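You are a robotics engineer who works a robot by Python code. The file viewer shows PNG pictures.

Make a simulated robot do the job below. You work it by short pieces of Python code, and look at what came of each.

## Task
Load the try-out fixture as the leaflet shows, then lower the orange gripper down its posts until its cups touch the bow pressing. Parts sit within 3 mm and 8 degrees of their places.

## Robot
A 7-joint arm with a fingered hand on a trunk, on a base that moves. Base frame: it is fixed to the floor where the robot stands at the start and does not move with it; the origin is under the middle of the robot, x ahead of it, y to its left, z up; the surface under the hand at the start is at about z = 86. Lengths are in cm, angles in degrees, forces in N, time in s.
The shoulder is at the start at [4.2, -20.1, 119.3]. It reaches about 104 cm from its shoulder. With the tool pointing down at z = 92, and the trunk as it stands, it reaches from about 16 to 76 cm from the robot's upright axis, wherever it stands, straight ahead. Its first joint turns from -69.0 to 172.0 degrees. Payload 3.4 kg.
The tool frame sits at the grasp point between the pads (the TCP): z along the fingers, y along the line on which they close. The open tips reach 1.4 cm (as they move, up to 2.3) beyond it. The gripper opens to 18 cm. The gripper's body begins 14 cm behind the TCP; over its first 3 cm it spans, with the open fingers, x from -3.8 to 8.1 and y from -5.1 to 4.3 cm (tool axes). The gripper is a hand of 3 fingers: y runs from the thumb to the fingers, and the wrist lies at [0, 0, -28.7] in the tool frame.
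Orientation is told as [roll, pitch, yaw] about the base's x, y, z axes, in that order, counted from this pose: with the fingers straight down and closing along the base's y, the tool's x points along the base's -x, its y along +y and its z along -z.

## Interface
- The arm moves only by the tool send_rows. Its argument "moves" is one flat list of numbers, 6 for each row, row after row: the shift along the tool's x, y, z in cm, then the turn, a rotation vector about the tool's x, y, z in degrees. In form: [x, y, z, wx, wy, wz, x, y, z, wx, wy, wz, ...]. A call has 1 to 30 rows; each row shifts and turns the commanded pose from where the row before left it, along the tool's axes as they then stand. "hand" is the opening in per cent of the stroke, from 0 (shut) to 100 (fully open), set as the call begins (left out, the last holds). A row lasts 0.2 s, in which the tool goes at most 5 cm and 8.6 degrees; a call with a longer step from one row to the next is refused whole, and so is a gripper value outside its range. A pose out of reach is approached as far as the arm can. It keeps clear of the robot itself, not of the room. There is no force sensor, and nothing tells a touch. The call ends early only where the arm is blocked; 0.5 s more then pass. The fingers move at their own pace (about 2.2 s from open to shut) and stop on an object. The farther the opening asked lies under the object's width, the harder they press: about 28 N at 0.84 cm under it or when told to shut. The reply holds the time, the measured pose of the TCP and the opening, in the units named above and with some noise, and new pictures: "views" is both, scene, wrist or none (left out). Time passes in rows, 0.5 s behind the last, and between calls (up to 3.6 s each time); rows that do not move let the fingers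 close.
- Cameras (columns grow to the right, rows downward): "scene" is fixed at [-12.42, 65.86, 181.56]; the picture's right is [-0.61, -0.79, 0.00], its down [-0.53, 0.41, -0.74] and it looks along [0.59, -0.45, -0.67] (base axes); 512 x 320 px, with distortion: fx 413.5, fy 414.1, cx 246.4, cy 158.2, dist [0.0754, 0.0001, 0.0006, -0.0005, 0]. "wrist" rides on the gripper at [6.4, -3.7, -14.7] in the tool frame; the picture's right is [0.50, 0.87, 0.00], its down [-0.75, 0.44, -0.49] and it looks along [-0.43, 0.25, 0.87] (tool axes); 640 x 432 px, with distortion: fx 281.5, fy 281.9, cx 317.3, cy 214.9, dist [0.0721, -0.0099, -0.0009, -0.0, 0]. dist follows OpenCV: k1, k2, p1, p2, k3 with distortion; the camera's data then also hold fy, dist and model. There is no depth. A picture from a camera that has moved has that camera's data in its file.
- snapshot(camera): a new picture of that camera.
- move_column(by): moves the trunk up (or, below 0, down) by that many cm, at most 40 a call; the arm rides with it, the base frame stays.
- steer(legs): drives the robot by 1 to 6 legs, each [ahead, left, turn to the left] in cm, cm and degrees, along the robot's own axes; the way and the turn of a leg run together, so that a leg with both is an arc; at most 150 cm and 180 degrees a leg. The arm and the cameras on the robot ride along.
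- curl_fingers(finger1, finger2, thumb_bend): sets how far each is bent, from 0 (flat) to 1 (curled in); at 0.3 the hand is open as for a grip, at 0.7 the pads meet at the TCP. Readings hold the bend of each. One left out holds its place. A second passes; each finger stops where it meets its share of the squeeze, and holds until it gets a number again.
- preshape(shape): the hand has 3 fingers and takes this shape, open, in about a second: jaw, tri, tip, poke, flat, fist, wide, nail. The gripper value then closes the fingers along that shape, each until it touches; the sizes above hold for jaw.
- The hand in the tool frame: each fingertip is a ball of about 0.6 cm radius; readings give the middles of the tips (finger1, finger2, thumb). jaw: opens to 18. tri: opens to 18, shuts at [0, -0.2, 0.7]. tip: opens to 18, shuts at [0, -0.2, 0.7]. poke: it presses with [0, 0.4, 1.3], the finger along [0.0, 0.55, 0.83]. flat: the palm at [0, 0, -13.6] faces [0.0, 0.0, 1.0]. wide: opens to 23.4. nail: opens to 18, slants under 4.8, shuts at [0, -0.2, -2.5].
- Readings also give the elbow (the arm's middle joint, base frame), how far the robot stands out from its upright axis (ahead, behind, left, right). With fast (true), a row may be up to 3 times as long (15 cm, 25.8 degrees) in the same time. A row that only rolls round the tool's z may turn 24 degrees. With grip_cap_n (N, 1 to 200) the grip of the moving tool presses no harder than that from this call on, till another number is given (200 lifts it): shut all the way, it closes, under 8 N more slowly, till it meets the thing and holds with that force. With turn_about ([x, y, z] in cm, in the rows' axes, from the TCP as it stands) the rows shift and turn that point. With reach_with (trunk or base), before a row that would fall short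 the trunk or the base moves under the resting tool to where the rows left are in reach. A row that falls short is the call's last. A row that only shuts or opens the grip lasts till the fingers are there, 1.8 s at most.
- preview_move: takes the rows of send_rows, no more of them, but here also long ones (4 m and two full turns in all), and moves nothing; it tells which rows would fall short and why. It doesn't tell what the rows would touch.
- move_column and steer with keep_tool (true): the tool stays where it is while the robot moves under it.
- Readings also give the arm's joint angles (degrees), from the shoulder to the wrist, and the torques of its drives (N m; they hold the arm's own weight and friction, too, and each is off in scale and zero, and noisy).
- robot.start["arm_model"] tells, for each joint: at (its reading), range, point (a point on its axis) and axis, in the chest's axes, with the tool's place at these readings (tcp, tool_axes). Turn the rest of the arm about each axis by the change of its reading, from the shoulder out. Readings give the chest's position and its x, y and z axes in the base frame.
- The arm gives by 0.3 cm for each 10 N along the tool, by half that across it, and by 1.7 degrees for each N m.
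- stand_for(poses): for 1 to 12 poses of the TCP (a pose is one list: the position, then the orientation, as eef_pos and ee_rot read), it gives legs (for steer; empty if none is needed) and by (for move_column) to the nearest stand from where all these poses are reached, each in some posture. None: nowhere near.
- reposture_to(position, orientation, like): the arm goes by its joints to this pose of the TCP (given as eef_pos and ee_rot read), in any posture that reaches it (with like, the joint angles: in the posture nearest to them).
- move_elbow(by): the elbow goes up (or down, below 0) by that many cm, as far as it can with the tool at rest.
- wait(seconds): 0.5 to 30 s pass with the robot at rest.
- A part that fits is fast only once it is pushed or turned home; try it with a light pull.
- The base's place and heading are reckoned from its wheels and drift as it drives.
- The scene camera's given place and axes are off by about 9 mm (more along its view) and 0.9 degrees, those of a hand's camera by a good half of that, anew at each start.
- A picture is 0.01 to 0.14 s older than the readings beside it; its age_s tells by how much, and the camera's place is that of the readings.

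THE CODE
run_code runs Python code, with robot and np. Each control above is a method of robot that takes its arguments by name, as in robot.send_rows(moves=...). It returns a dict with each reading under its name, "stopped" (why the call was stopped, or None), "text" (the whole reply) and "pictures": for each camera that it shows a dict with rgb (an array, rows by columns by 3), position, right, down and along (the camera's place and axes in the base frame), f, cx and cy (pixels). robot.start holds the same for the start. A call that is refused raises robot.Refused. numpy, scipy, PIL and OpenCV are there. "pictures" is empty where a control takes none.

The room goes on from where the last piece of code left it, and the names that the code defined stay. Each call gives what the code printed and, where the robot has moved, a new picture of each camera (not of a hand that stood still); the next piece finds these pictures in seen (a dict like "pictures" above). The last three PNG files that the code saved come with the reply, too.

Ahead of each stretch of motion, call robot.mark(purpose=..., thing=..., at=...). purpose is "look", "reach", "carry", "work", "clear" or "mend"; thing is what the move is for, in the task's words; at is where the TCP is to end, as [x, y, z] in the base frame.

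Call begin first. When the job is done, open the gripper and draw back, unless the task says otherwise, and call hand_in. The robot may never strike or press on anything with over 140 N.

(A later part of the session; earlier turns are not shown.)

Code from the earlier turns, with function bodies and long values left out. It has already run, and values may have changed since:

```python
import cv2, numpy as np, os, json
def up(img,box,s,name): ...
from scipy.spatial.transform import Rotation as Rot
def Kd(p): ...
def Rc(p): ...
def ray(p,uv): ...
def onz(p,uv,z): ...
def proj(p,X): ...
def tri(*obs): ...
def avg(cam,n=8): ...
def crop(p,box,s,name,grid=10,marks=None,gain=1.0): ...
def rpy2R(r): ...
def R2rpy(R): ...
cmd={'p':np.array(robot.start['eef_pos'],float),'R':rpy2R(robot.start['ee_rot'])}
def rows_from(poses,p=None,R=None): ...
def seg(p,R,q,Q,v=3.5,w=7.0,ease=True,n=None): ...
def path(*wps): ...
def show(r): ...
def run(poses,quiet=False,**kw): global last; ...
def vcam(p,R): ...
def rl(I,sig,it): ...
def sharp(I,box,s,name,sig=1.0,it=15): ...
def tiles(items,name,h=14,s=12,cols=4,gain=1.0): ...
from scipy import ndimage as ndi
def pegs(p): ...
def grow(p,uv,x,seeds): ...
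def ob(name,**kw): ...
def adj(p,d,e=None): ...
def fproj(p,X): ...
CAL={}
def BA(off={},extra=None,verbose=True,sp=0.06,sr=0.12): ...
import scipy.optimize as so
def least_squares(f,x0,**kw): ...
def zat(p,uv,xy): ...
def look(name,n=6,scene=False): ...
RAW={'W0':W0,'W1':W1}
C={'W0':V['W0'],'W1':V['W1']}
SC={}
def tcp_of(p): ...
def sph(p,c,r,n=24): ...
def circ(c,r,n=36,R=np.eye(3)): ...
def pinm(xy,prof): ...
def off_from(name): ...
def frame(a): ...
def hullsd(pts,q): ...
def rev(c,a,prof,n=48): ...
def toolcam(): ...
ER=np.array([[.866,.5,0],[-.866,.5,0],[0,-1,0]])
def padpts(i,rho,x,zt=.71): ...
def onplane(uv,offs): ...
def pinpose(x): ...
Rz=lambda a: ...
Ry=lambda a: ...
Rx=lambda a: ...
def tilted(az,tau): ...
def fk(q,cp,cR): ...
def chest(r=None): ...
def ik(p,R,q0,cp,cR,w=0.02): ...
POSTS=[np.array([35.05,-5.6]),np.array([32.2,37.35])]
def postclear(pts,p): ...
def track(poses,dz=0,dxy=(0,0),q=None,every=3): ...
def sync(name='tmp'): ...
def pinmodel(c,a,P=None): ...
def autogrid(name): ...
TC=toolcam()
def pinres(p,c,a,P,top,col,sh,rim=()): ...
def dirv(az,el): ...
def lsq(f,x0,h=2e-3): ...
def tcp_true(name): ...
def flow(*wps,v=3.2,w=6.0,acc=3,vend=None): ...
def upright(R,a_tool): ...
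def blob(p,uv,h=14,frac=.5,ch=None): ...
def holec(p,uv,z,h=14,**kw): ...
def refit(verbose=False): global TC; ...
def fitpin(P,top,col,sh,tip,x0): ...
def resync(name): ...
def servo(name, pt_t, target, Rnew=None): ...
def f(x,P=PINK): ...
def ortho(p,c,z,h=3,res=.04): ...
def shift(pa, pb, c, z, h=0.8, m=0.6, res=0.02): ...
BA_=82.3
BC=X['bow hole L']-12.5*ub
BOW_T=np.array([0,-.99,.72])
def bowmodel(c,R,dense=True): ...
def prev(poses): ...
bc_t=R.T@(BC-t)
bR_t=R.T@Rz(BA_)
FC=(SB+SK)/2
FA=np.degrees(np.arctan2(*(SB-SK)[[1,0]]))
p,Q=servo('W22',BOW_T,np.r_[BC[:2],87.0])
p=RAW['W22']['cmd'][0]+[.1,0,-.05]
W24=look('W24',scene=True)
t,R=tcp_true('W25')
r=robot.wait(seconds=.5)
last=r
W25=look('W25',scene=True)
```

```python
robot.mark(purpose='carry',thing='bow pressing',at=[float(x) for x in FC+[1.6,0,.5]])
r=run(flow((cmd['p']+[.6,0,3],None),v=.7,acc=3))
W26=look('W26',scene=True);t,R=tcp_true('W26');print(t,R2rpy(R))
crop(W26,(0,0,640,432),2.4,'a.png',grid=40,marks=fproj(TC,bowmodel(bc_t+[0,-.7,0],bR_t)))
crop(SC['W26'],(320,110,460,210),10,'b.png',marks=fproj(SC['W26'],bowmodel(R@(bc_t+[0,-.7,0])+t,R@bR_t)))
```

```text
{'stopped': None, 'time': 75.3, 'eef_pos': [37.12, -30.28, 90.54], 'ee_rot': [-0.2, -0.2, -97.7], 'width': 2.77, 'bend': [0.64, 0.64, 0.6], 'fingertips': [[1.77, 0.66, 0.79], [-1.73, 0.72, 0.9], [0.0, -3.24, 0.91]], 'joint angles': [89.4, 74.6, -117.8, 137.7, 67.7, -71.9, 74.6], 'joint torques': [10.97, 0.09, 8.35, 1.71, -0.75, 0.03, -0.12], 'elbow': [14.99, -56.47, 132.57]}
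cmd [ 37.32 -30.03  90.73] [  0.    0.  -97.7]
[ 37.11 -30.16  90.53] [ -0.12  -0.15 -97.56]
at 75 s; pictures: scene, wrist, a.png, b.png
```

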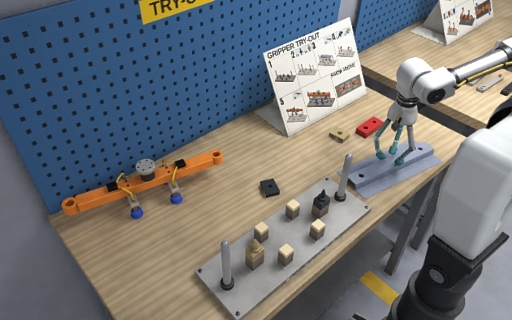

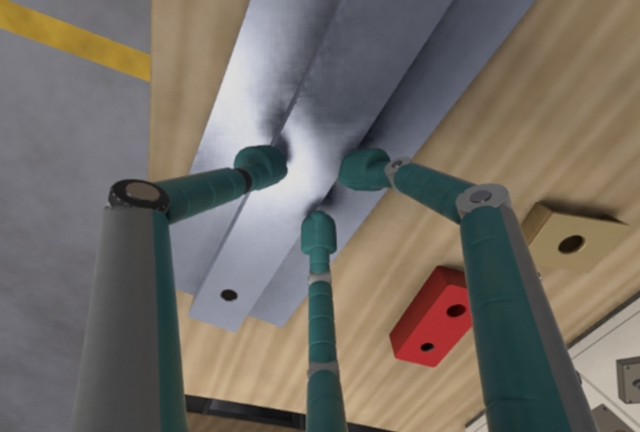

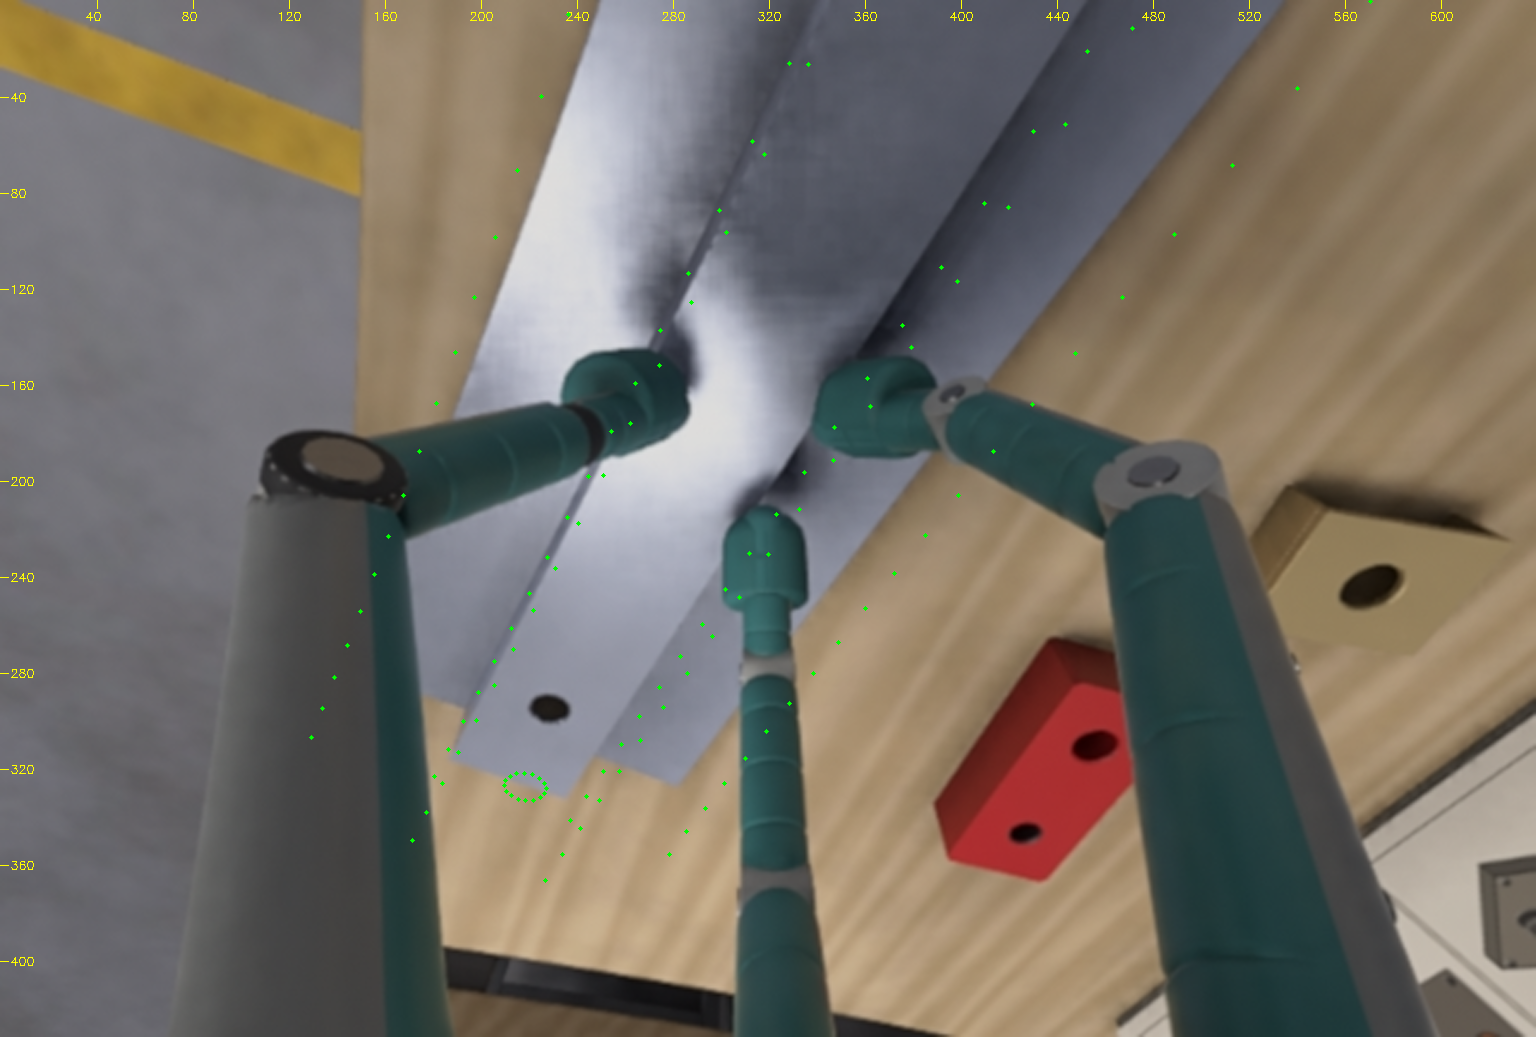

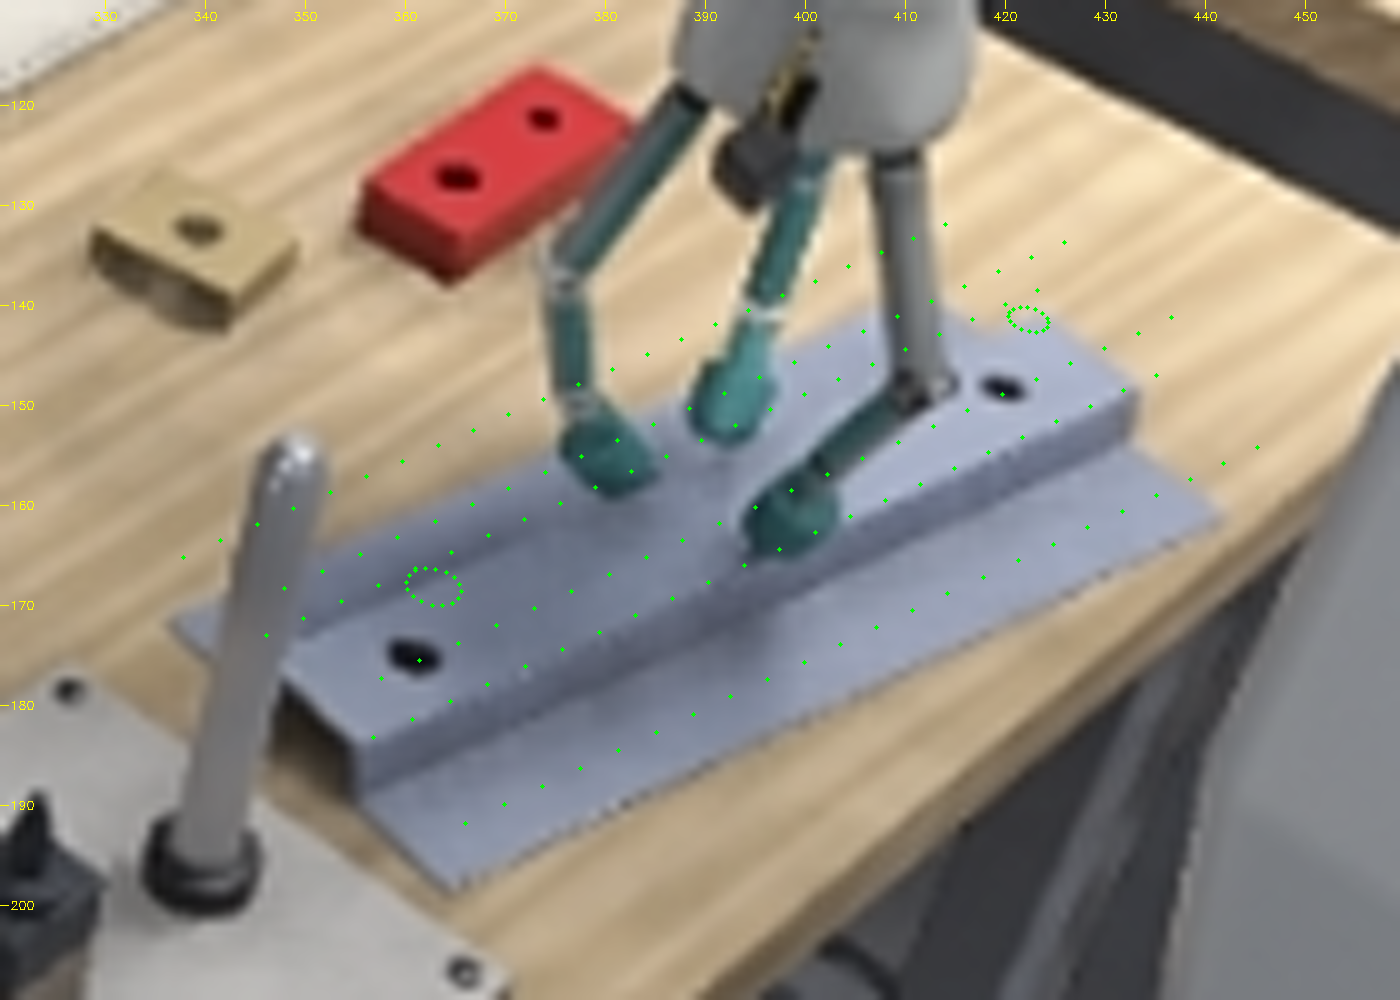

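```python
def bil(G,uv): return ndi.map_coordinates(G,[uv[...,1],uv[...,0]],order=1,mode='nearest')
def edgesnap(p,A,B,n=25,rad=5,mask=None,minc=6):
    # A,B: 3D ends of a model edge; returns (parameter s, snapped pixel)
    s=np.linspace(0.03,.97,n);P=A+(B-A)*s[:,None];Y=(P-p['position'])@p['along']
    uv=fproj(p,P);tn=fproj(p,P+(B-A)*1e-3)-uv;tn/=np.linalg.norm(tn,axis=1)[:,None];nr=tn[:,::-1]*[1,-1]
    I=cv2.GaussianBlur(p['rgb'].astype(np.float32),(0,0),.8);k=np.arange(-rad,rad+.01,.2);out=[]
    for i in range(n):
        if Y[i]<3 or not(8<uv[i,0]<I.shape[1]-8 and 8<uv[i,1]<I.shape[0]-8): continue
        if mask is not None and mask[int(uv[i,1]),int(uv[i,0])]: continue
        Q=uv[i]+k[:,None,None]*nr[i]+np.arange(-2,3)[None,:,None]*tn[i]
        pr=np.stack([bil(I[...,c],Q).mean(1) for c in range(3)],1);g=np.linalg.norm(np.gradient(pr,.2,axis=0),axis=1);j=g.argmax()
        if g[j]>minc and 1<j<len(k)-2: out.append((s[i],*(uv[i]+k[j]*nr[i]),*nr[i]))
    return np.array(out).reshape(-1,5)
def handmask(tips):
    m=np.zeros((432,640),np.uint8)
    for i,tp in enumerate(np.array(tips)):
        rho=tp@ER[i];kn=np.interp(rho,[.6,2.35,3.55,9.6],[5.4,6.15,6.67,7.54]);kz=np.interp(rho,[.6,2.35,3.55,9.6],[-7.1,-7.52,-7.82,-8.36])
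        dp=np.interp(rho,[.6,2.35,3.55,9.6],[3.5,4.9,5.78,9.14]);ch=[tp,tp*.5+(ER[i]*(dp+1)+[0,0,-2.3])*.5,ER[i]*dp+[0,0,-2.8],ER[i]*kn+[0,0,kz],ER[i]*3.5+[0,0,-13]]
        for a,b,r in zip(ch[:-1],ch[1:],[1.5,1.5,1.15,1.25]):
            for s in np.linspace(0,1,8):
                c=a+(b-a)*s
                if (c-TC['position'])@TC['along']>3: cv2.fillConvexPoly(m,np.clip(sph(TC,c,r),-2000,2000).astype(np.int32),1)
    return m>0
BOWP=dict(wc=2.22,wb=2.5,wf=6.55,h=2.3,L=16.5)
def bowedges(P):
    L,wc,wb,wf,h=[P[k] for k in('L','wc','wb','wf','h')]
    E=[((-L,y,z),(L,y,z)) for y,z in[(-wf,-h),(wf,-h),(-wc,0),(wc,0)]]+[((-L,-wc,0),(-L,wc,0)),((-L,wb+.8,-h),(-L,wf,-h)),((-L,-wf,-h),(-L,-wb,-h))]
    return np.array(E,float)
def fitrigid(views,edges,pts,c0,R0_,free=(0,1,2,3,4,5),iters=(6,3,2),prior=None,verbose=True):
    # views: list of (camera, mask); pts: list of (camera, model point, pixel, weight)
    x=np.zeros(6);fr=list(free)
    def pose(x): return c0+x[:3],R0_@Rot.from_rotvec(x[3:],degrees=True).as_matrix()
    for rad in iters:
        c,R=pose(x);M=[]
        for p,m in views:
            for A,B in edges:
                e=edgesnap(p,R@A+c,R@B+c,n=int(6+np.linalg.norm(B-A)*1.2),rad=rad,mask=m)
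                if len(e): M.append((p,A+(B-A)*e[:,:1],e[:,1:3],e[:,3:]))
        def f(y):
            z=x.copy();z[fr]=y;c,R=pose(z)
            o=[((fproj(p,P@R.T+c)-uv)*n).sum(1) for p,P,uv,n in M]+[w*(fproj(p,R@np.array(P)+c)-uv) for p,P,uv,w in pts]
            if prior is not None: o.append(z/np.array(prior))
            return np.concatenate(o)
        s=so.least_squares(f,x[fr],loss='soft_l1',f_scale=.5);x[fr]=s.x
    if verbose: print('fit',x,'n',len(s.fun),'mad',np.median(np.abs(s.fun)).round(2))
    return pose(x)
W26=C['W26'];m=handmask(last['fingertips'])
_,rr,u,_=holec(W26,(228.5,294.5),88.4);print(rr,u)
c,R=fitrigid([(W26,m)],bowedges(BOWP),[(W26,(-12.5,0,0),u,3)],BC,Rz(BA_),free=(0,1,2,5));print(c,R[:,0])
BC2,BR2=c,R
# wall foot on the thumb side, in W21 and W22
for k in('W21','W22','W26'):
    p=C[k];cc,RR=fitrigid([(p,handmask(RAW[k]['last']['fingertips']))],bowedges(BOWP),[],BC,Rz(BA_),free=(0,1,2,5))
    for y,z in[(2.5,-2.3),(2.22,0),(-2.22,0)]:
        e=edgesnap(p,RR@[-14,y,z]+cc,RR@[-2,y,z]+cc,rad=2.5,mask=handmask(RAW[k]['last']['fingertips']),minc=2)
        if len(e): print(k,y,z,np.median((onz(p,e[:,1:3],cc[2]+z)-cc)@RR[:,1]).round(2),len(e))
im=W26['rgb'].copy();im[m]=im[m]//2+60;crop(im,(0,0,640,432),2.2,'a.png',grid=40,marks=fproj(W26,bowmodel(c,R)))
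crop(C['W8'],(30,140,110,215),14,'b.png',gain=1.8)
```

```text
0.6327934161441315 [228.56 294.83]
fit [-0.26  0.24  0.    0.    0.   -0.01] n 100 mad 0.2
[ 35.45 -29.68  88.4 ] [0.13 0.99 0.  ]
fit [ 0.04  0.    0.04  0.    0.   -0.1 ] n 132 mad 0.22
W21 2.5 -2.3 2.49 25
W21 2.22 0 2.21 25
W21 -2.22 0 -2.2 25
fit [-0.01  0.18  0.14  0.    0.   -0.29] n 96 mad 0.39
W22 2.5 -2.3 2.48 20
W22 2.22 0 2.2 22
W22 -2.22 0 -2.18 18
fit [-0.26  0.23  0.    0.    0.   -0.01] n 99 mad 0.21
W26 2.5 -2.3 2.49 9
W26 2.22 0 2.2 22
W26 -2.22 0 -2.2 19
at 75 s; pictures: a.png, b.png
```

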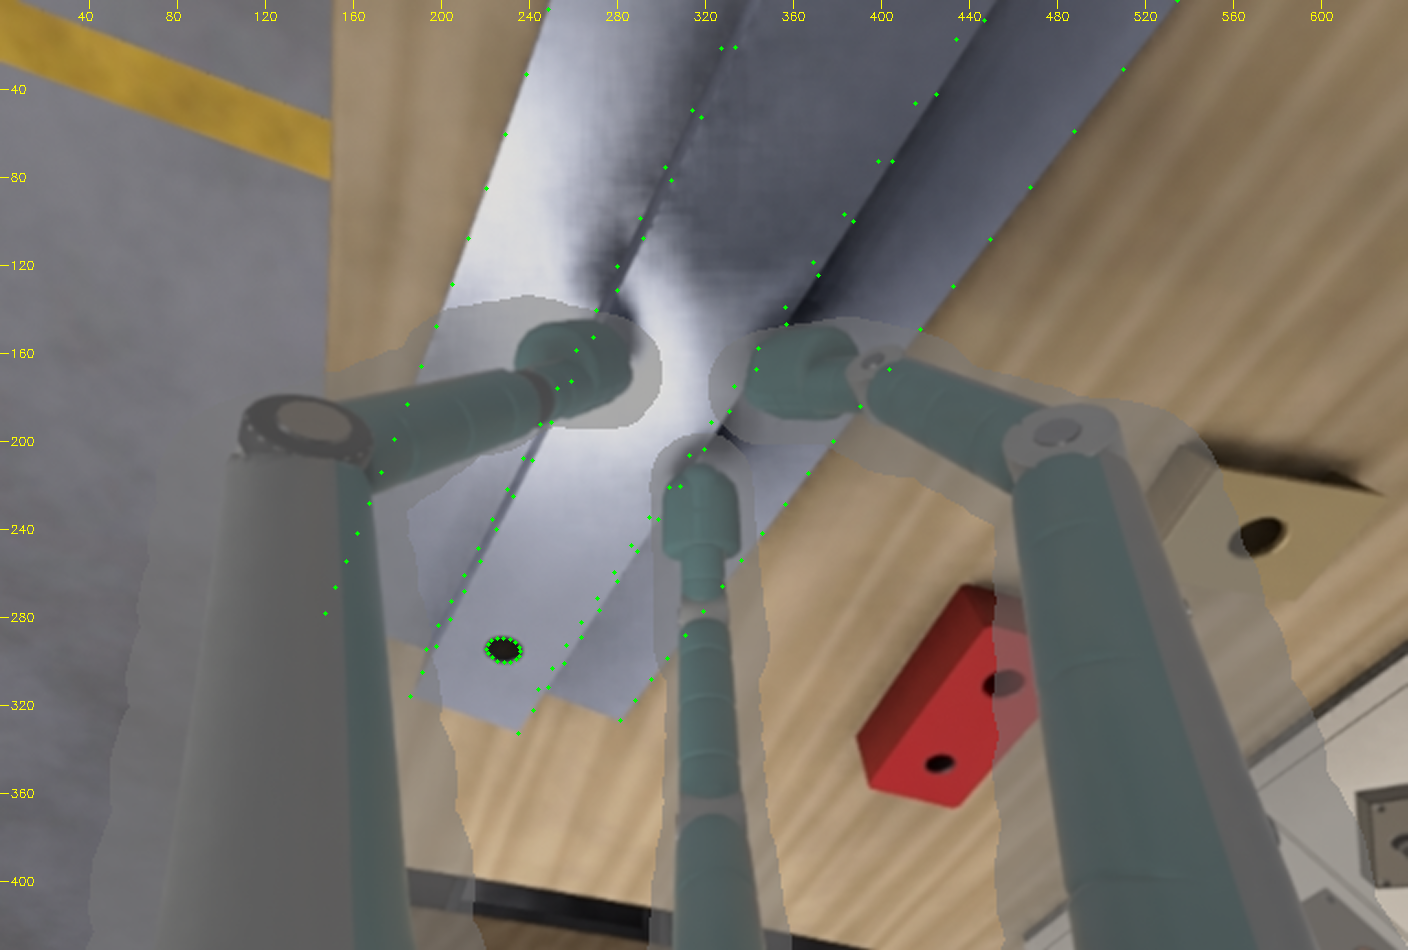

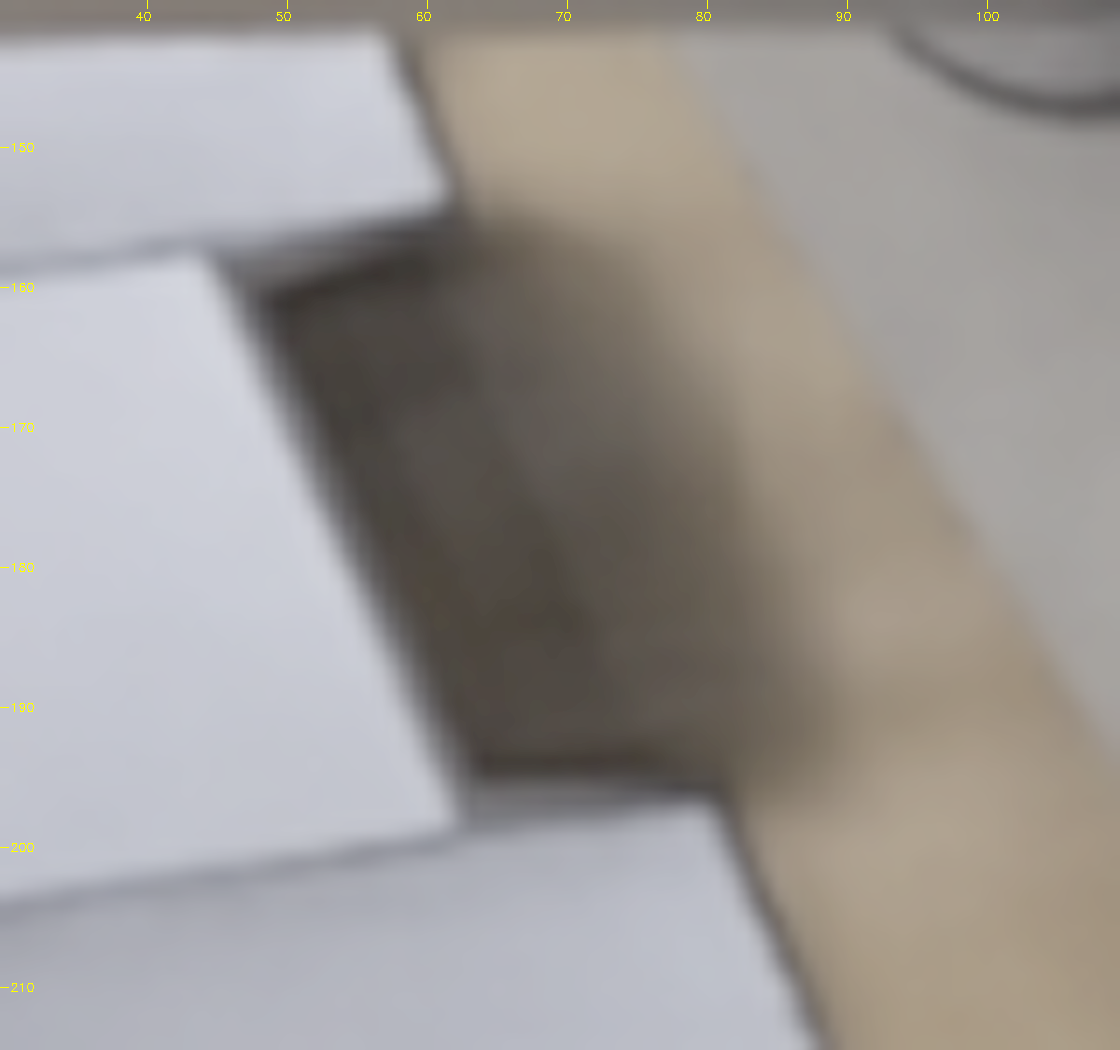

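```python
robot.mark(purpose='mend',thing='bow pressing',at=[37.2,-29.9,87.7])
r=robot.curl_fingers(finger1=.62,finger2=.62,thumb_bend=.47);last=r;print(r['bend'],r['fingertips'])
ft=np.array(r['fingertips']);yf=ft[:2,1].mean()
p,Q=servo('W26',np.array([0,yf-3.0,.72]),np.r_[BC2[:2],87.0]);yb=Q[:,1]
r=run(flow((p+yb*.4+[0,0,1.6],Q),(p+yb*.35+[0,0,.3],Q),(p,Q),v=.8,acc=2))
def rd(r): 
    global last; last=r; print(r['time'],r['eef_pos'],r['bend'],r['fingertips'],r['joint torques'])
rd(robot.curl_fingers(thumb_bend=.70))
rd(robot.wait(seconds=.8))
W27=look('W27',n=4)
c,R=fitrigid([(W27,handmask(last['fingertips']))],bowedges(BOWP),[],BC2,BR2);print(c)
```

```text
[0.62, 0.62, 0.47] [[2.14, 1.16, 0.68], [-2.09, 1.22, 0.83], [0.02, -5.78, 0.71]]
{'stopped': None, 'time': 77.7, 'eef_pos': [37.16, -30.09, 87.56], 'ee_rot': [-0.2, -0.3, -97.7], 'width': 5.88, 'bend': [0.62, 0.62, 0.47], 'fingertips': [[2.14, 1.16, 0.68], [-2.11, 1.23, 0.69], [0.02, -5.78, 0.71]], 'joint angles': [85.7, 72.6, -118.8, 135.4, 64.0, -69.0, 75.9], 'joint torques': [10.17, 1.57, 8.42, 2.92, -0.84, 0.05, -0.08], 'elbow': [16.02, -55.84, 131.25]}
cmd [ 37.45 -29.78  87.92] [  0.    0.  -97.7]
78.8 [37.07, -29.87, 87.93] [0.62, 0.62, 0.59] [[2.12, 1.26, 0.76], [-2.16, 1.26, 0.9], [0.06, -4.32, 1.16]] [10.49, -0.19, 7.69, 0.61, -1.37, 0.71, -0.2]
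79.6 [37.12, -29.88, 87.94] [0.62, 0.62, 0.59] [[2.07, 1.35, 0.93], [-2.16, 1.26, 0.9], [0.06, -4.32, 1.16]] [9.99, 0.6, 8.19, 0.57, -1.4, 0.58, -0.1]
fit [ 0.18 -0.27  0.02 -0.61 -0.49  0.2 ] n 94 mad 0.21
[ 35.63 -29.95  88.43]
at 80 s; pictures: scene, wrist
```

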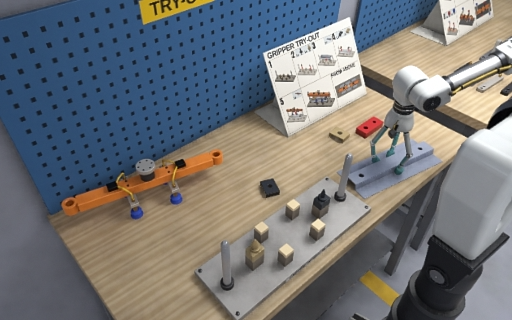

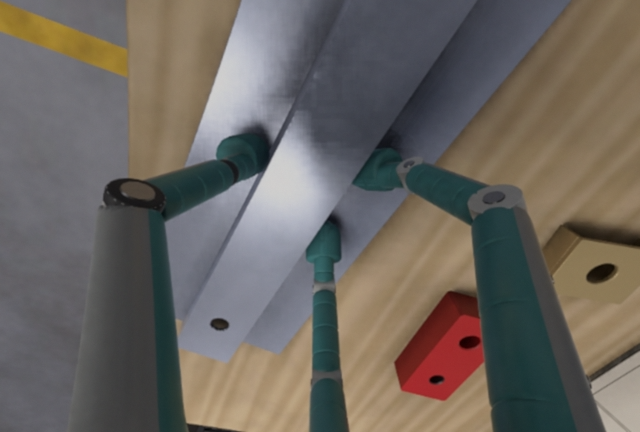

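```python
def bowin(name,c0,R0_,free=(0,1,2,3,4,5)):
    p=C[name];m=handmask(RAW[name]['last']['fingertips'])
    c,R=fitrigid([(p,m)],bowedges(BOWP),[],c0,R0_,free=free,iters=(8,4,2))
    t,Rt=tcp_true(name);print('bow',c,Rot.from_matrix(R).as_euler('xyz',degrees=True),'in tool',Rt.T@(c-t));return c,R
bowin('W27',BC2,BR2)
r=run(flow((cmd['p']+[0,0,.9],None),v=.3,acc=2),quiet=True);rd(r)
W28=look('W28',n=4);c,R=bowin('W28',BC2+[.1,-.2,.3],BR2)
```

```text
fit [ 0.17 -0.31  0.02 -0.68 -0.59  0.24] n 95 mad 0.21
bow [ 35.62 -29.99  88.43] [-0.68 -0.58 82.53] in tool [-0.32 -1.58 -0.37]
81.2 [37.27, -30.12, 88.64] [0.61, 0.61, 0.62] [[2.23, 1.39, 0.62], [-2.18, 1.49, 0.72], [0.03, -4.02, 1.32]] [11.5, 0.47, 8.95, 2.39, -0.6, -0.08, -0.13]
fit [0.4  1.2  0.64 1.65 0.17 0.38] n 71 mad 0.07
bow [ 35.95 -28.68  89.35] [ 1.65  0.16 82.67] in tool [ 1.09 -1.54 -0.75]
at 81 s; pictures: scene, wrist
```

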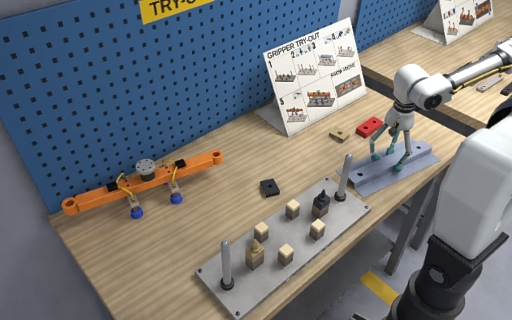

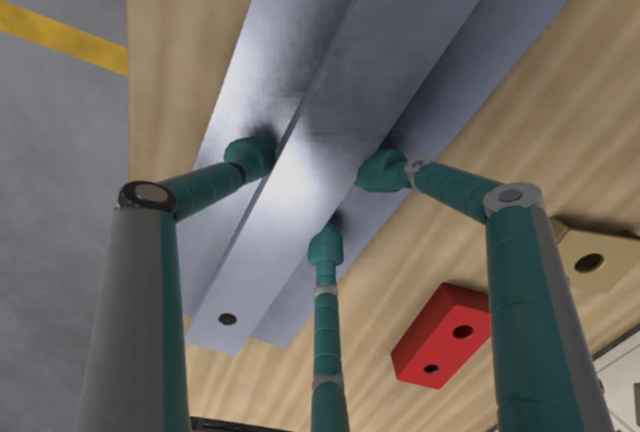

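```python
def bowin(name,c0,R0_,uv,free=(0,1,2,3,4,5)):
    p=C[name];m=handmask(RAW[name]['last']['fingertips']);_,rr,u,_=holec(p,uv,c0[2],h=16)
    c,R=fitrigid([(p,m)],bowedges(BOWP),[(p,(-12.5,0,0),u,4)],c0,R0_,free=free,iters=(10,6,3,2))
    t,Rt=tcp_true(name);print('bow',c,Rot.from_matrix(R).as_euler('xyz',degrees=True),'in tool',Rt.T@(c-t),Rot.from_matrix(Rt.T@R@Rx(180)).as_euler('xyz',degrees=True));return c,R
bowin('W27',BC2,BR2,(219.5,324))
c,R=bowin('W28',BC2+[.3,-.2,.3],BR2,(227.5,319))
crop(W28,(100,60,540,400),3.4,'a.png',grid=40,marks=fproj(W28,bowmodel(c,R)))
S=avg('scene',10);S=adj(S,CAL['ds']);crop(S,(320,110,460,210),10,'b.png',marks=fproj(S,bowmodel(BC2,BR2)))
```

```text
fit [ 0.2  -0.07  0.03 -0.58 -0.14  0.07] n 97 mad 0.22
bow [ 35.65 -29.75  88.43] [-0.58 -0.14 82.36] in tool [-0.08 -1.57 -0.38] [-1.12  0.18  0.15]
fit [ 0.36  0.01 -0.33 -0.4  -0.16  0.53] n 99 mad 0.22
bow [ 36.11 -29.86  88.37] [-0.4  -0.15 82.82] in tool [-0.06 -1.22  0.22] [-0.51  0.23 -0.25]
at 81 s; pictures: a.png, b.png
```

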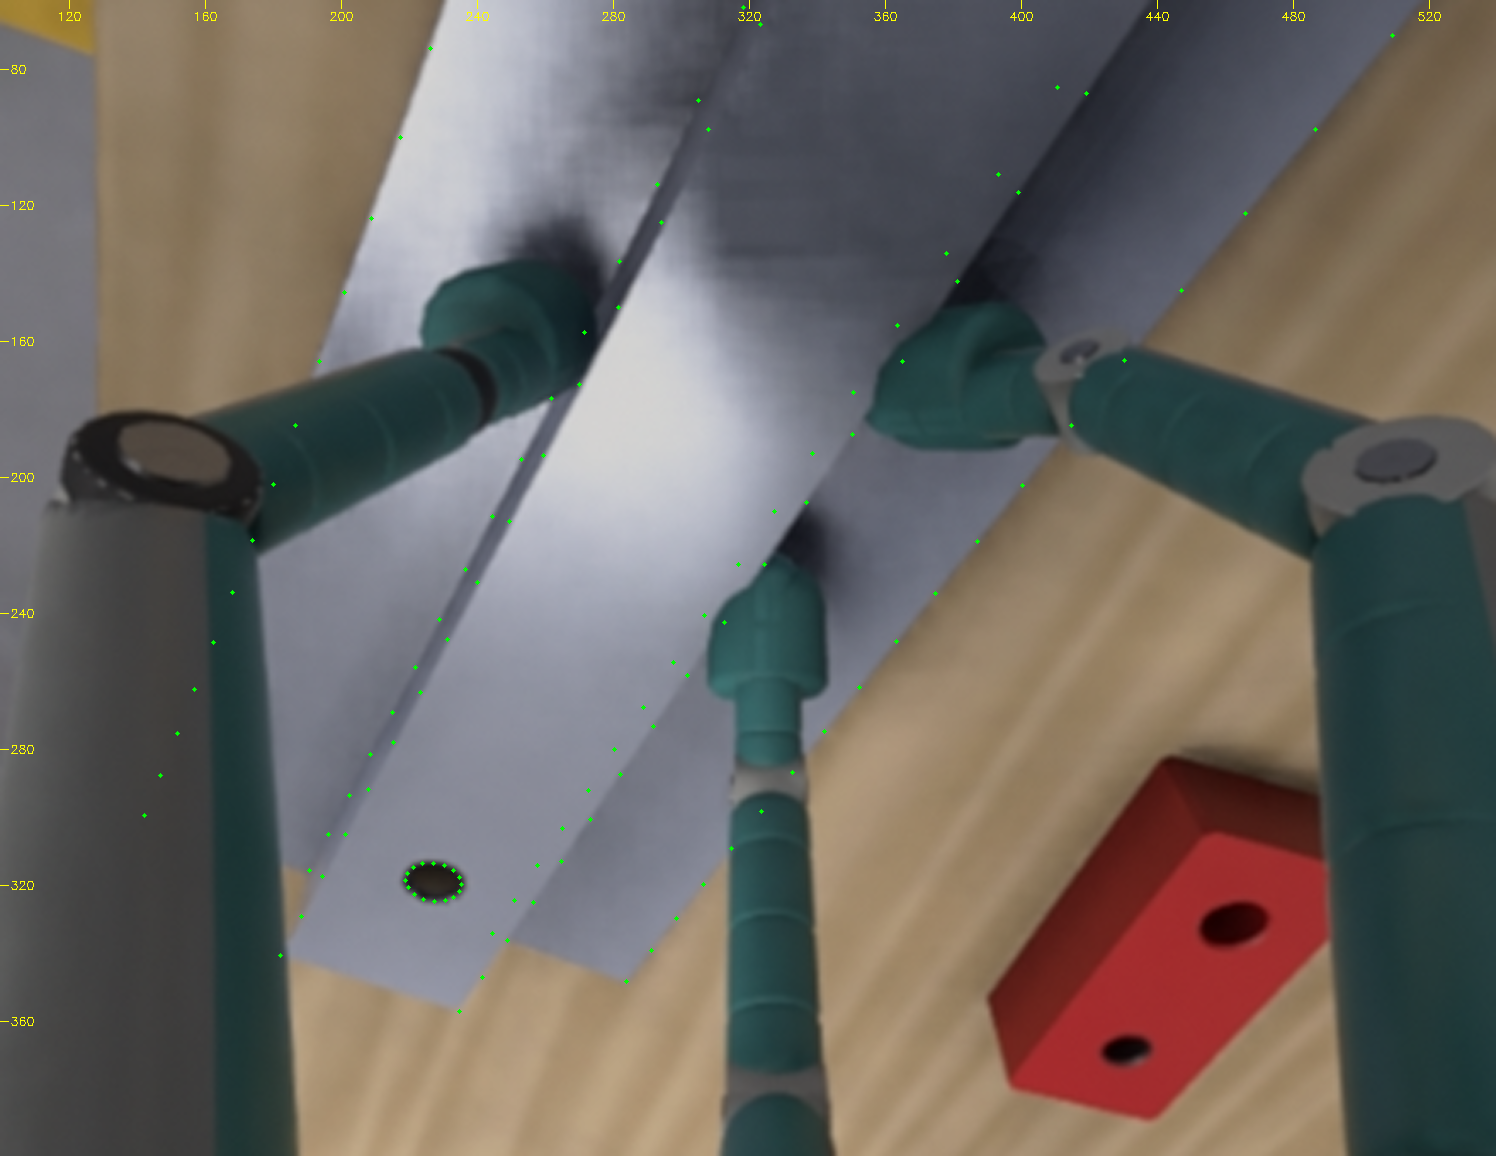

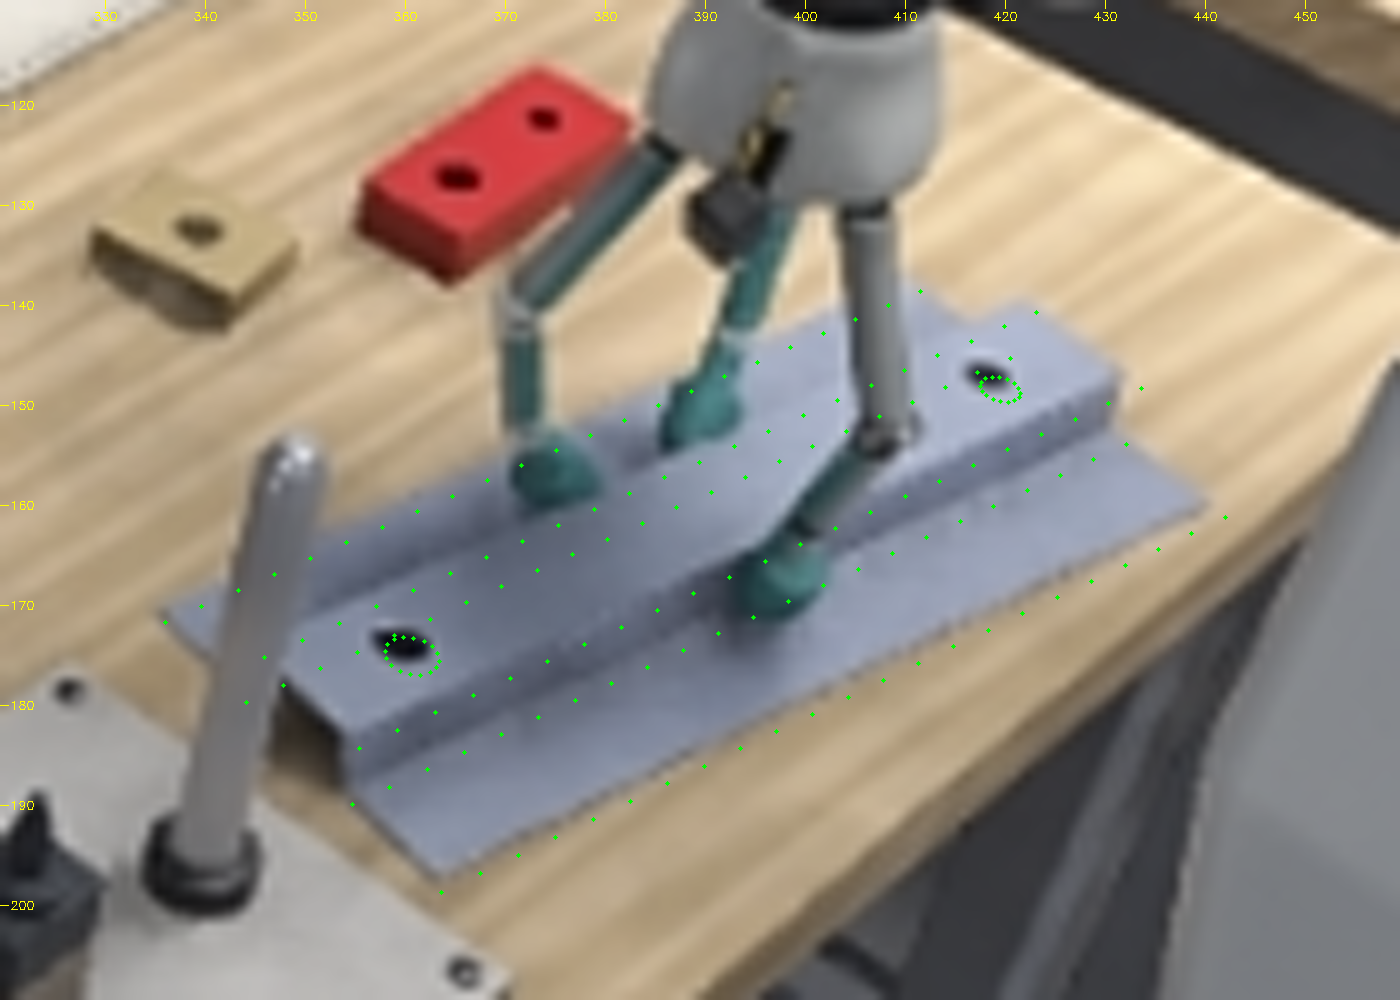

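```python
r=run(flow((cmd['p']+[0,0,-.8],None),v=.3,acc=2),quiet=True);rd(r)
rd(robot.curl_fingers(thumb_bend=.95))
W29=look('W29',n=4);c,R=bowin('W29',BC2+[.6,-.2,0],BR2,(228,327))
```

```text
82.8 [37.25, -29.94, 88.31] [0.61, 0.61, 0.62] [[2.21, 1.56, 0.89], [-2.16, 1.54, 1.01], [0.03, -4.02, 1.32]] [8.97, 0.84, 6.53, 1.34, -0.6, 0.41, -0.11]
83.8 [37.45, -29.99, 88.18] [0.61, 0.6, 0.62] [[2.15, 1.52, 0.79], [-2.36, 1.56, 0.84], [0.03, -3.86, 1.33]] [6.86, 1.44, 4.61, 2.09, 0.39, 0.21, -0.02]
fit [ 0.28 -0.12  0.01 -0.56 -0.1   0.32] n 98 mad 0.21
bow [ 36.33 -29.99  88.41] [-0.56 -0.1  82.6 ] in tool [-0.15 -1.23 -0.15] [-0.6   0.32 -0.05]
at 84 s; pictures: scene, wrist
```

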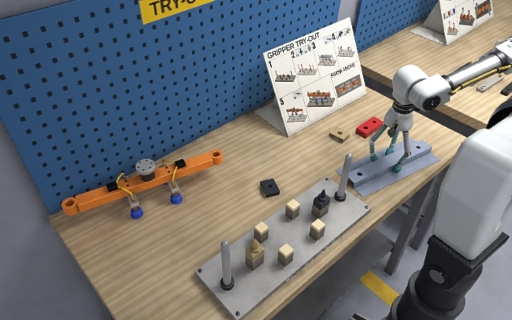

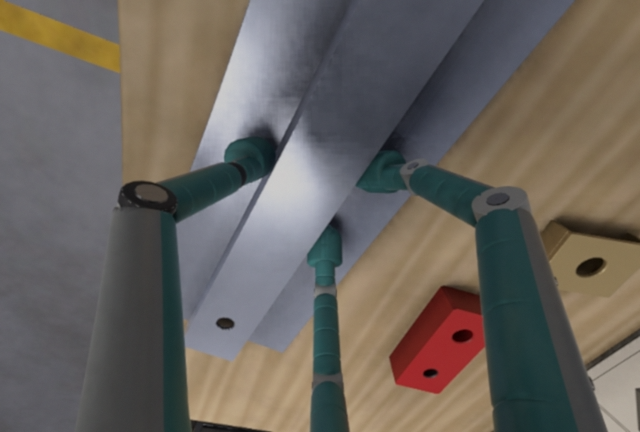

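```python
r=run([(cmd['p']+[0,0,-.15],cmd['R'])],hand=0,quiet=True);rd(r)
old=np.array(r['fingertips'])
for i in range(6):
    r=robot.wait(seconds=1.0);rd(r);new=np.array(r['fingertips'])
    if np.abs(new-old).max()<.12: break
    old=new
W30=look('W30',n=4)
```

```text
84.6 [37.31, -29.97, 87.9] [0.62, 0.61, 0.57] [[1.82, 1.72, 0.8], [-1.98, 1.68, 0.89], [0.03, -3.86, 0.89]] [8.09, 1.08, 5.73, 1.3, -0.4, 0.05, -0.02]
85.6 [37.46, -30.15, 87.8] [0.65, 0.64, 0.53] [[1.52, 1.09, 0.73], [-1.59, 1.1, 0.79], [0.02, -4.57, 0.86]] [8.88, 1.01, 5.82, 2.27, 0.35, -0.39, -0.13]
86.6 [37.44, -30.2, 87.79] [0.68, 0.68, 0.5] [[0.81, 0.65, 0.79], [-0.79, 0.74, 0.83], [-0.04, -5.12, 0.65]] [8.36, 0.47, 6.07, 3.11, 0.17, -0.12, -0.2]
87.6 [37.25, -29.91, 87.69] [0.7, 0.7, 0.5] [[0.38, 0.53, 0.67], [-0.38, 0.62, 0.67], [0.02, -4.85, 0.66]] [10.66, 1.51, 8.53, 2.39, -1.04, 0.3, -0.07]
88.6 [37.28, -29.91, 87.69] [0.7, 0.7, 0.5] [[0.38, 0.53, 0.67], [-0.32, 0.59, 0.72], [0.02, -4.85, 0.66]] [11.44, 0.33, 9.19, 2.06, -1.03, 0.26, -0.05]
at 89 s; pictures: scene, wrist
```

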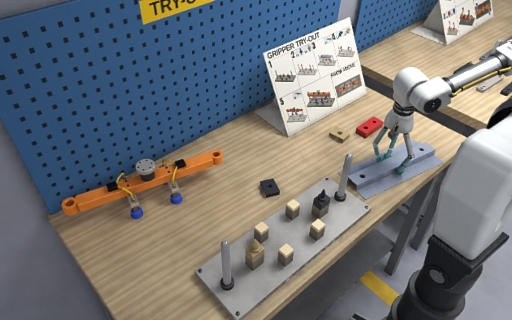

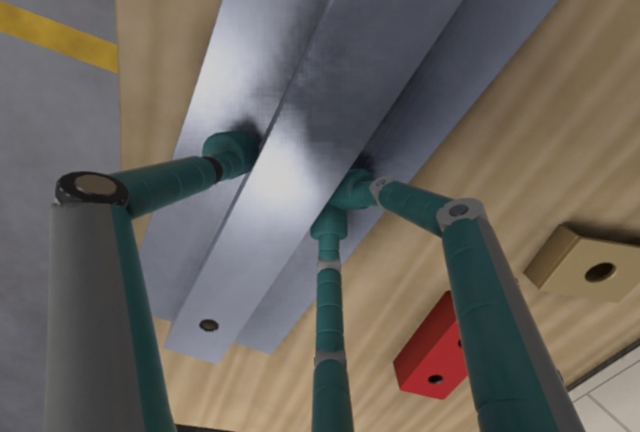

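```python
c,R=bowin('W30',BC2+[-.2,-.2,0],BR2,(208.5,325))
r=run(flow((cmd['p']+[0,0,.9],None),v=.4,acc=2),quiet=True);rd(r)
W31=look('W31',n=4);
B=blob(W31,(208.5,323),h=20);print(B.mean(0))
c,R=bowin('W31',c+[0,0,.5],R,B.mean(0))
```

```text
fit [-0.12 -0.03 -0.04 -0.58 -0.3  -0.21] n 94 mad 0.2
bow [ 35.13 -29.91  88.36] [-0.58 -0.3  82.08] in tool [-0.2  -2.21 -0.69] [-0.38  0.37  0.31]
89.8 [37.38, -29.91, 88.73] [0.7, 0.7, 0.5] [[0.3, 0.66, 0.66], [-0.28, 0.73, 0.63], [0.07, -4.83, 0.59]] [12.45, -0.47, 9.62, 3.63, -0.87, -0.04, -0.07]
[210.19 323.63]
fit [ 0.2  -0.03  0.5   1.37 -0.71 -0.13] n 95 mad 0.22
bow [ 35.33 -29.94  89.36] [ 0.79 -1.02 81.95] in tool [-0.24 -2.09 -0.66] [0.89 1.05 0.48]
at 90 s; pictures: scene, wrist
```

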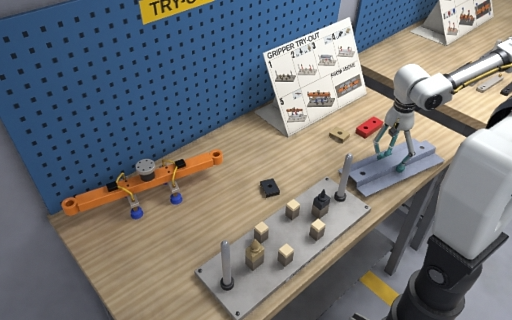

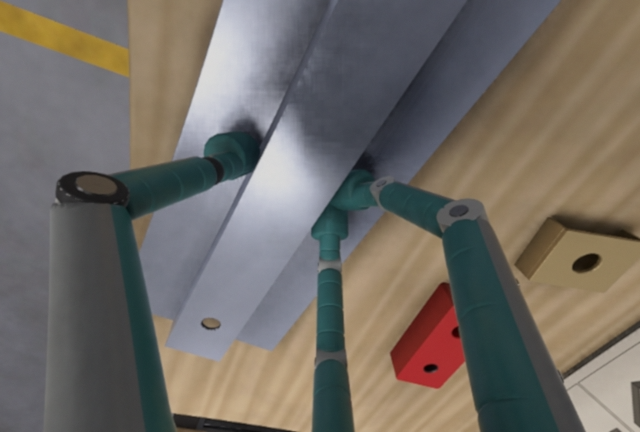

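```python
robot.mark(purpose='carry',thing='bow pressing',at=[float(x) for x in FC+[2.1,0,.5]])
t,Rt=tcp_true('W31');bc_t=Rt.T@(c-t);bR_t=Rt.T@R
r=run(flow((cmd['p']+[2,0,4],None),(cmd['p']+[6,1,6.5],None),v=1.5,acc=4),quiet=True);rd(r)
W32=look('W32',n=4);t,Rt=tcp_true('W32')
B=blob(W32,(210,323),h=20);print(B.mean(0))
crop(W32,(100,60,540,400),3.4,'a.png',grid=40,marks=fproj(TC,bowmodel(bc_t,bR_t)))
```

```text
92.8 [43.19, -29.08, 95.27] [0.7, 0.7, 0.5] [[0.3, 0.66, 0.66], [-0.28, 0.73, 0.63], [0.07, -4.83, 0.59]] [14.43, -1.51, 10.75, 0.88, -1.07, 0.06, -0.13]
[209.69 325.39]
at 93 s; pictures: scene, wrist, a.png
```

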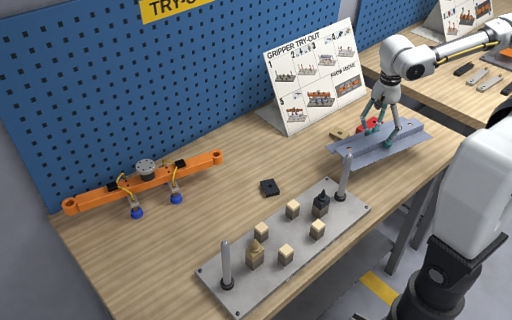

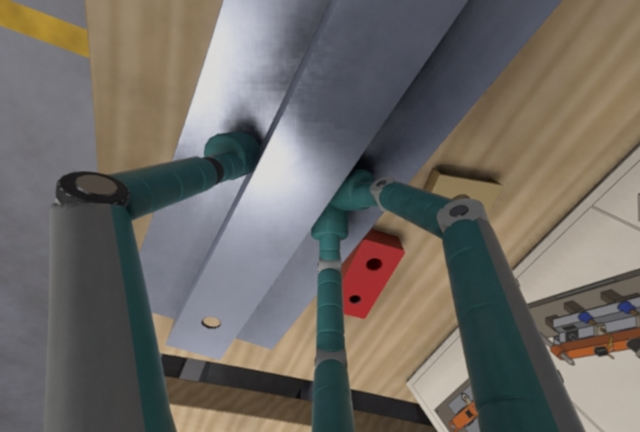

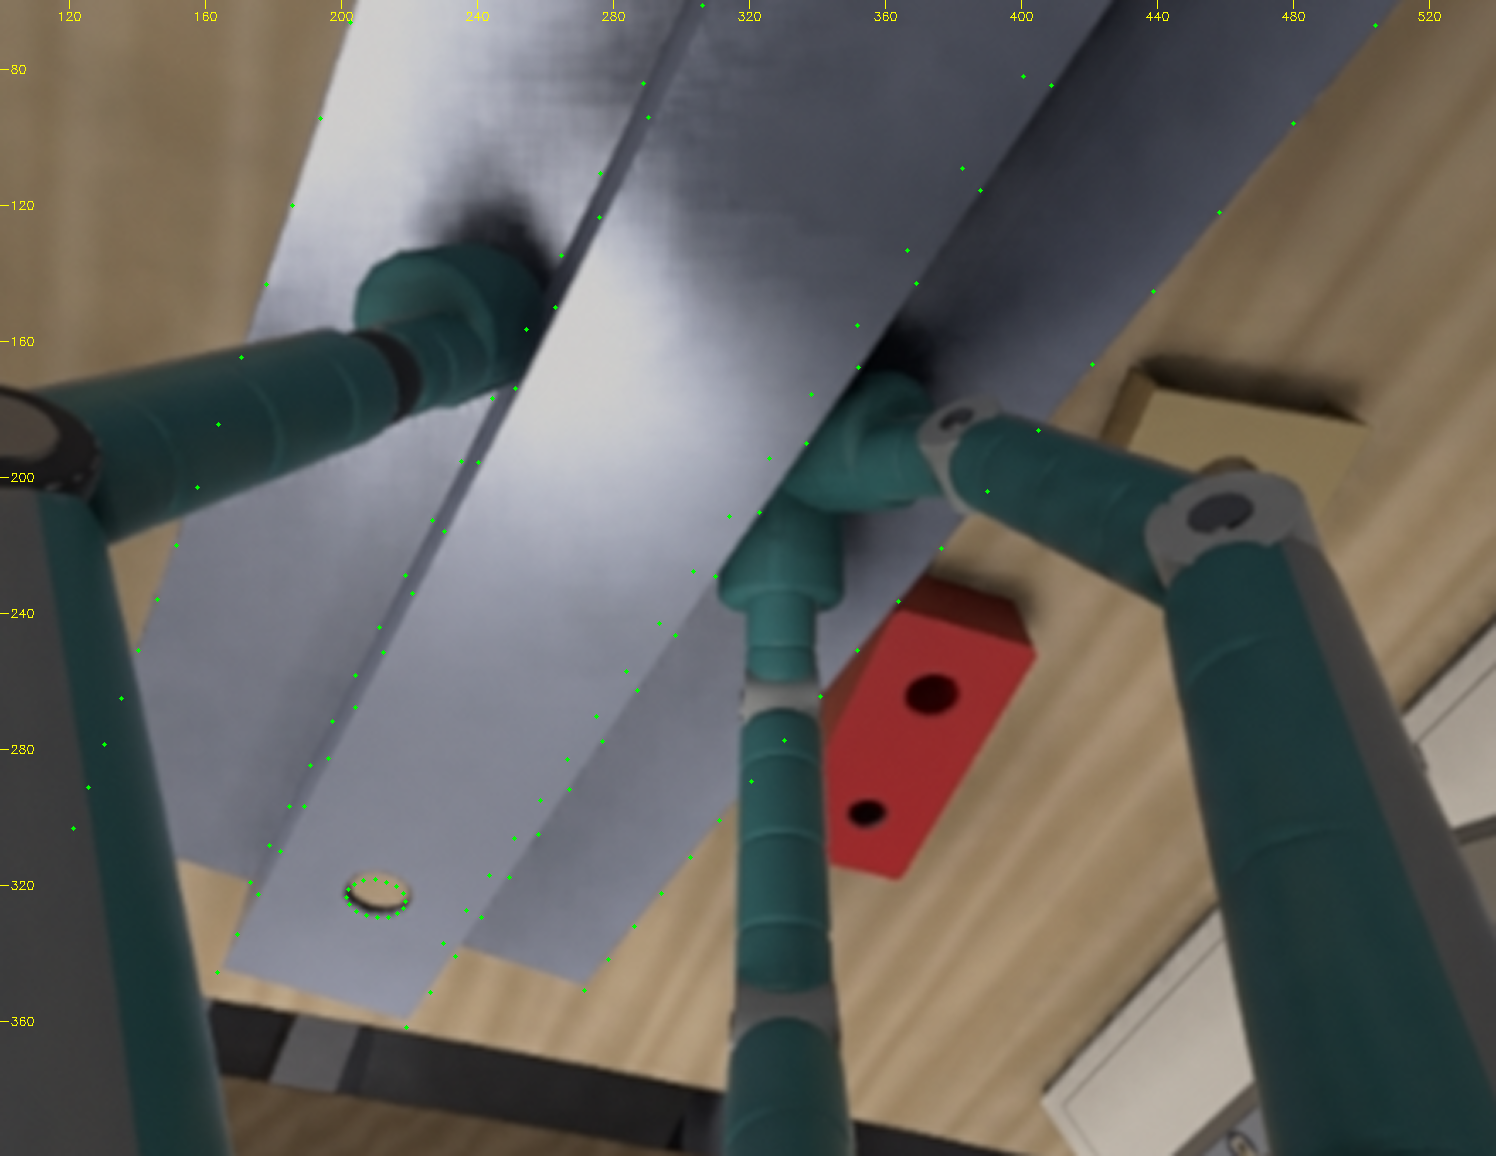

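```python
def bowtool(name,uv,c0,R0_):
    p=dict(TC);p['rgb']=RAW[name]['rgb'];m=handmask(RAW[name]['last']['fingertips'])
    c,R=fitrigid([(p,m)],bowedges(BOWP),[(p,(-12.5,0,0),uv,3)],c0,R0_,iters=(6,3,2));print('in tool',c,Rot.from_matrix(R@Rx(180)).as_euler('xyz',degrees=True));return c,R
bc_t,bR_t=bowtool('W32',(210.8,322.5),bc_t,bR_t)
resync('W32')
RF=Rz(FA)@bR_t.T
ph=np.r_[FC[:2],101.6]-RF@bc_t;print(ph,R2rpy(RF))
ps=flow(([49.5,-18,100.5],rpy2R([0,0,-95])),([49.5,4,101.3],RF),([45,15.2,101.3],RF),(ph,RF),v=2.6,w=4,acc=4)
mind=min(min(np.linalg.norm((bowmodel(R@bc_t+p,R@bR_t)[:,:2]-c),axis=1).min() for c in POSTS) for p,R in ps);print(len(ps),mind)
if prev(ps) and mind>3:
    r=run(ps)
    W33=look('W33',scene=True);t,Rt=tcp_true('W33')
    crop(W33,(100,60,540,420),3.2,'a.png',grid=40,marks=fproj(TC,bowmodel(bc_t,bR_t)))
    crop(SC['W33'],(200,140,370,290),8,'b.png',marks=fproj(SC['W33'],bowmodel(Rt@bc_t+t,Rt@bR_t)))
```

```text
fit [ 0.05  0.01  0.01  0.04 -0.27 -0.08] n 94 mad 0.36
in tool [-0.2  -2.08 -0.65] [0.94 1.32 0.56]
[ 35.75  16.14 100.98] [  0.92  -1.32 -85.53]
26 4.017644298186691
every row is in reach
{'stopped': None, 'time': 98.6, 'eef_pos': [35.94, 16.12, 101.05], 'ee_rot': [0.7, -1.4, -85.8], 'width': 4.15, 'bend': [0.7, 0.7, 0.5], 'fingertips': [[0.3, 0.66, 0.66], [-0.28, 0.73, 0.63], [0.02, -4.73, 0.65]], 'joint angles': [96.8, 2.5, -101.3, 117.8, 90.2, -79.0, 110.5], 'joint torques': [19.52, 0.79, 11.81, -0.59, -0.97, 0.03, -0.25], 'elbow': [40.48, -18.71, 137.37]}
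cmd [ 35.75  16.14 100.98] [  0.92  -1.32 -85.53]
at 99 s; pictures: scene, wrist, a.png, b.png
```

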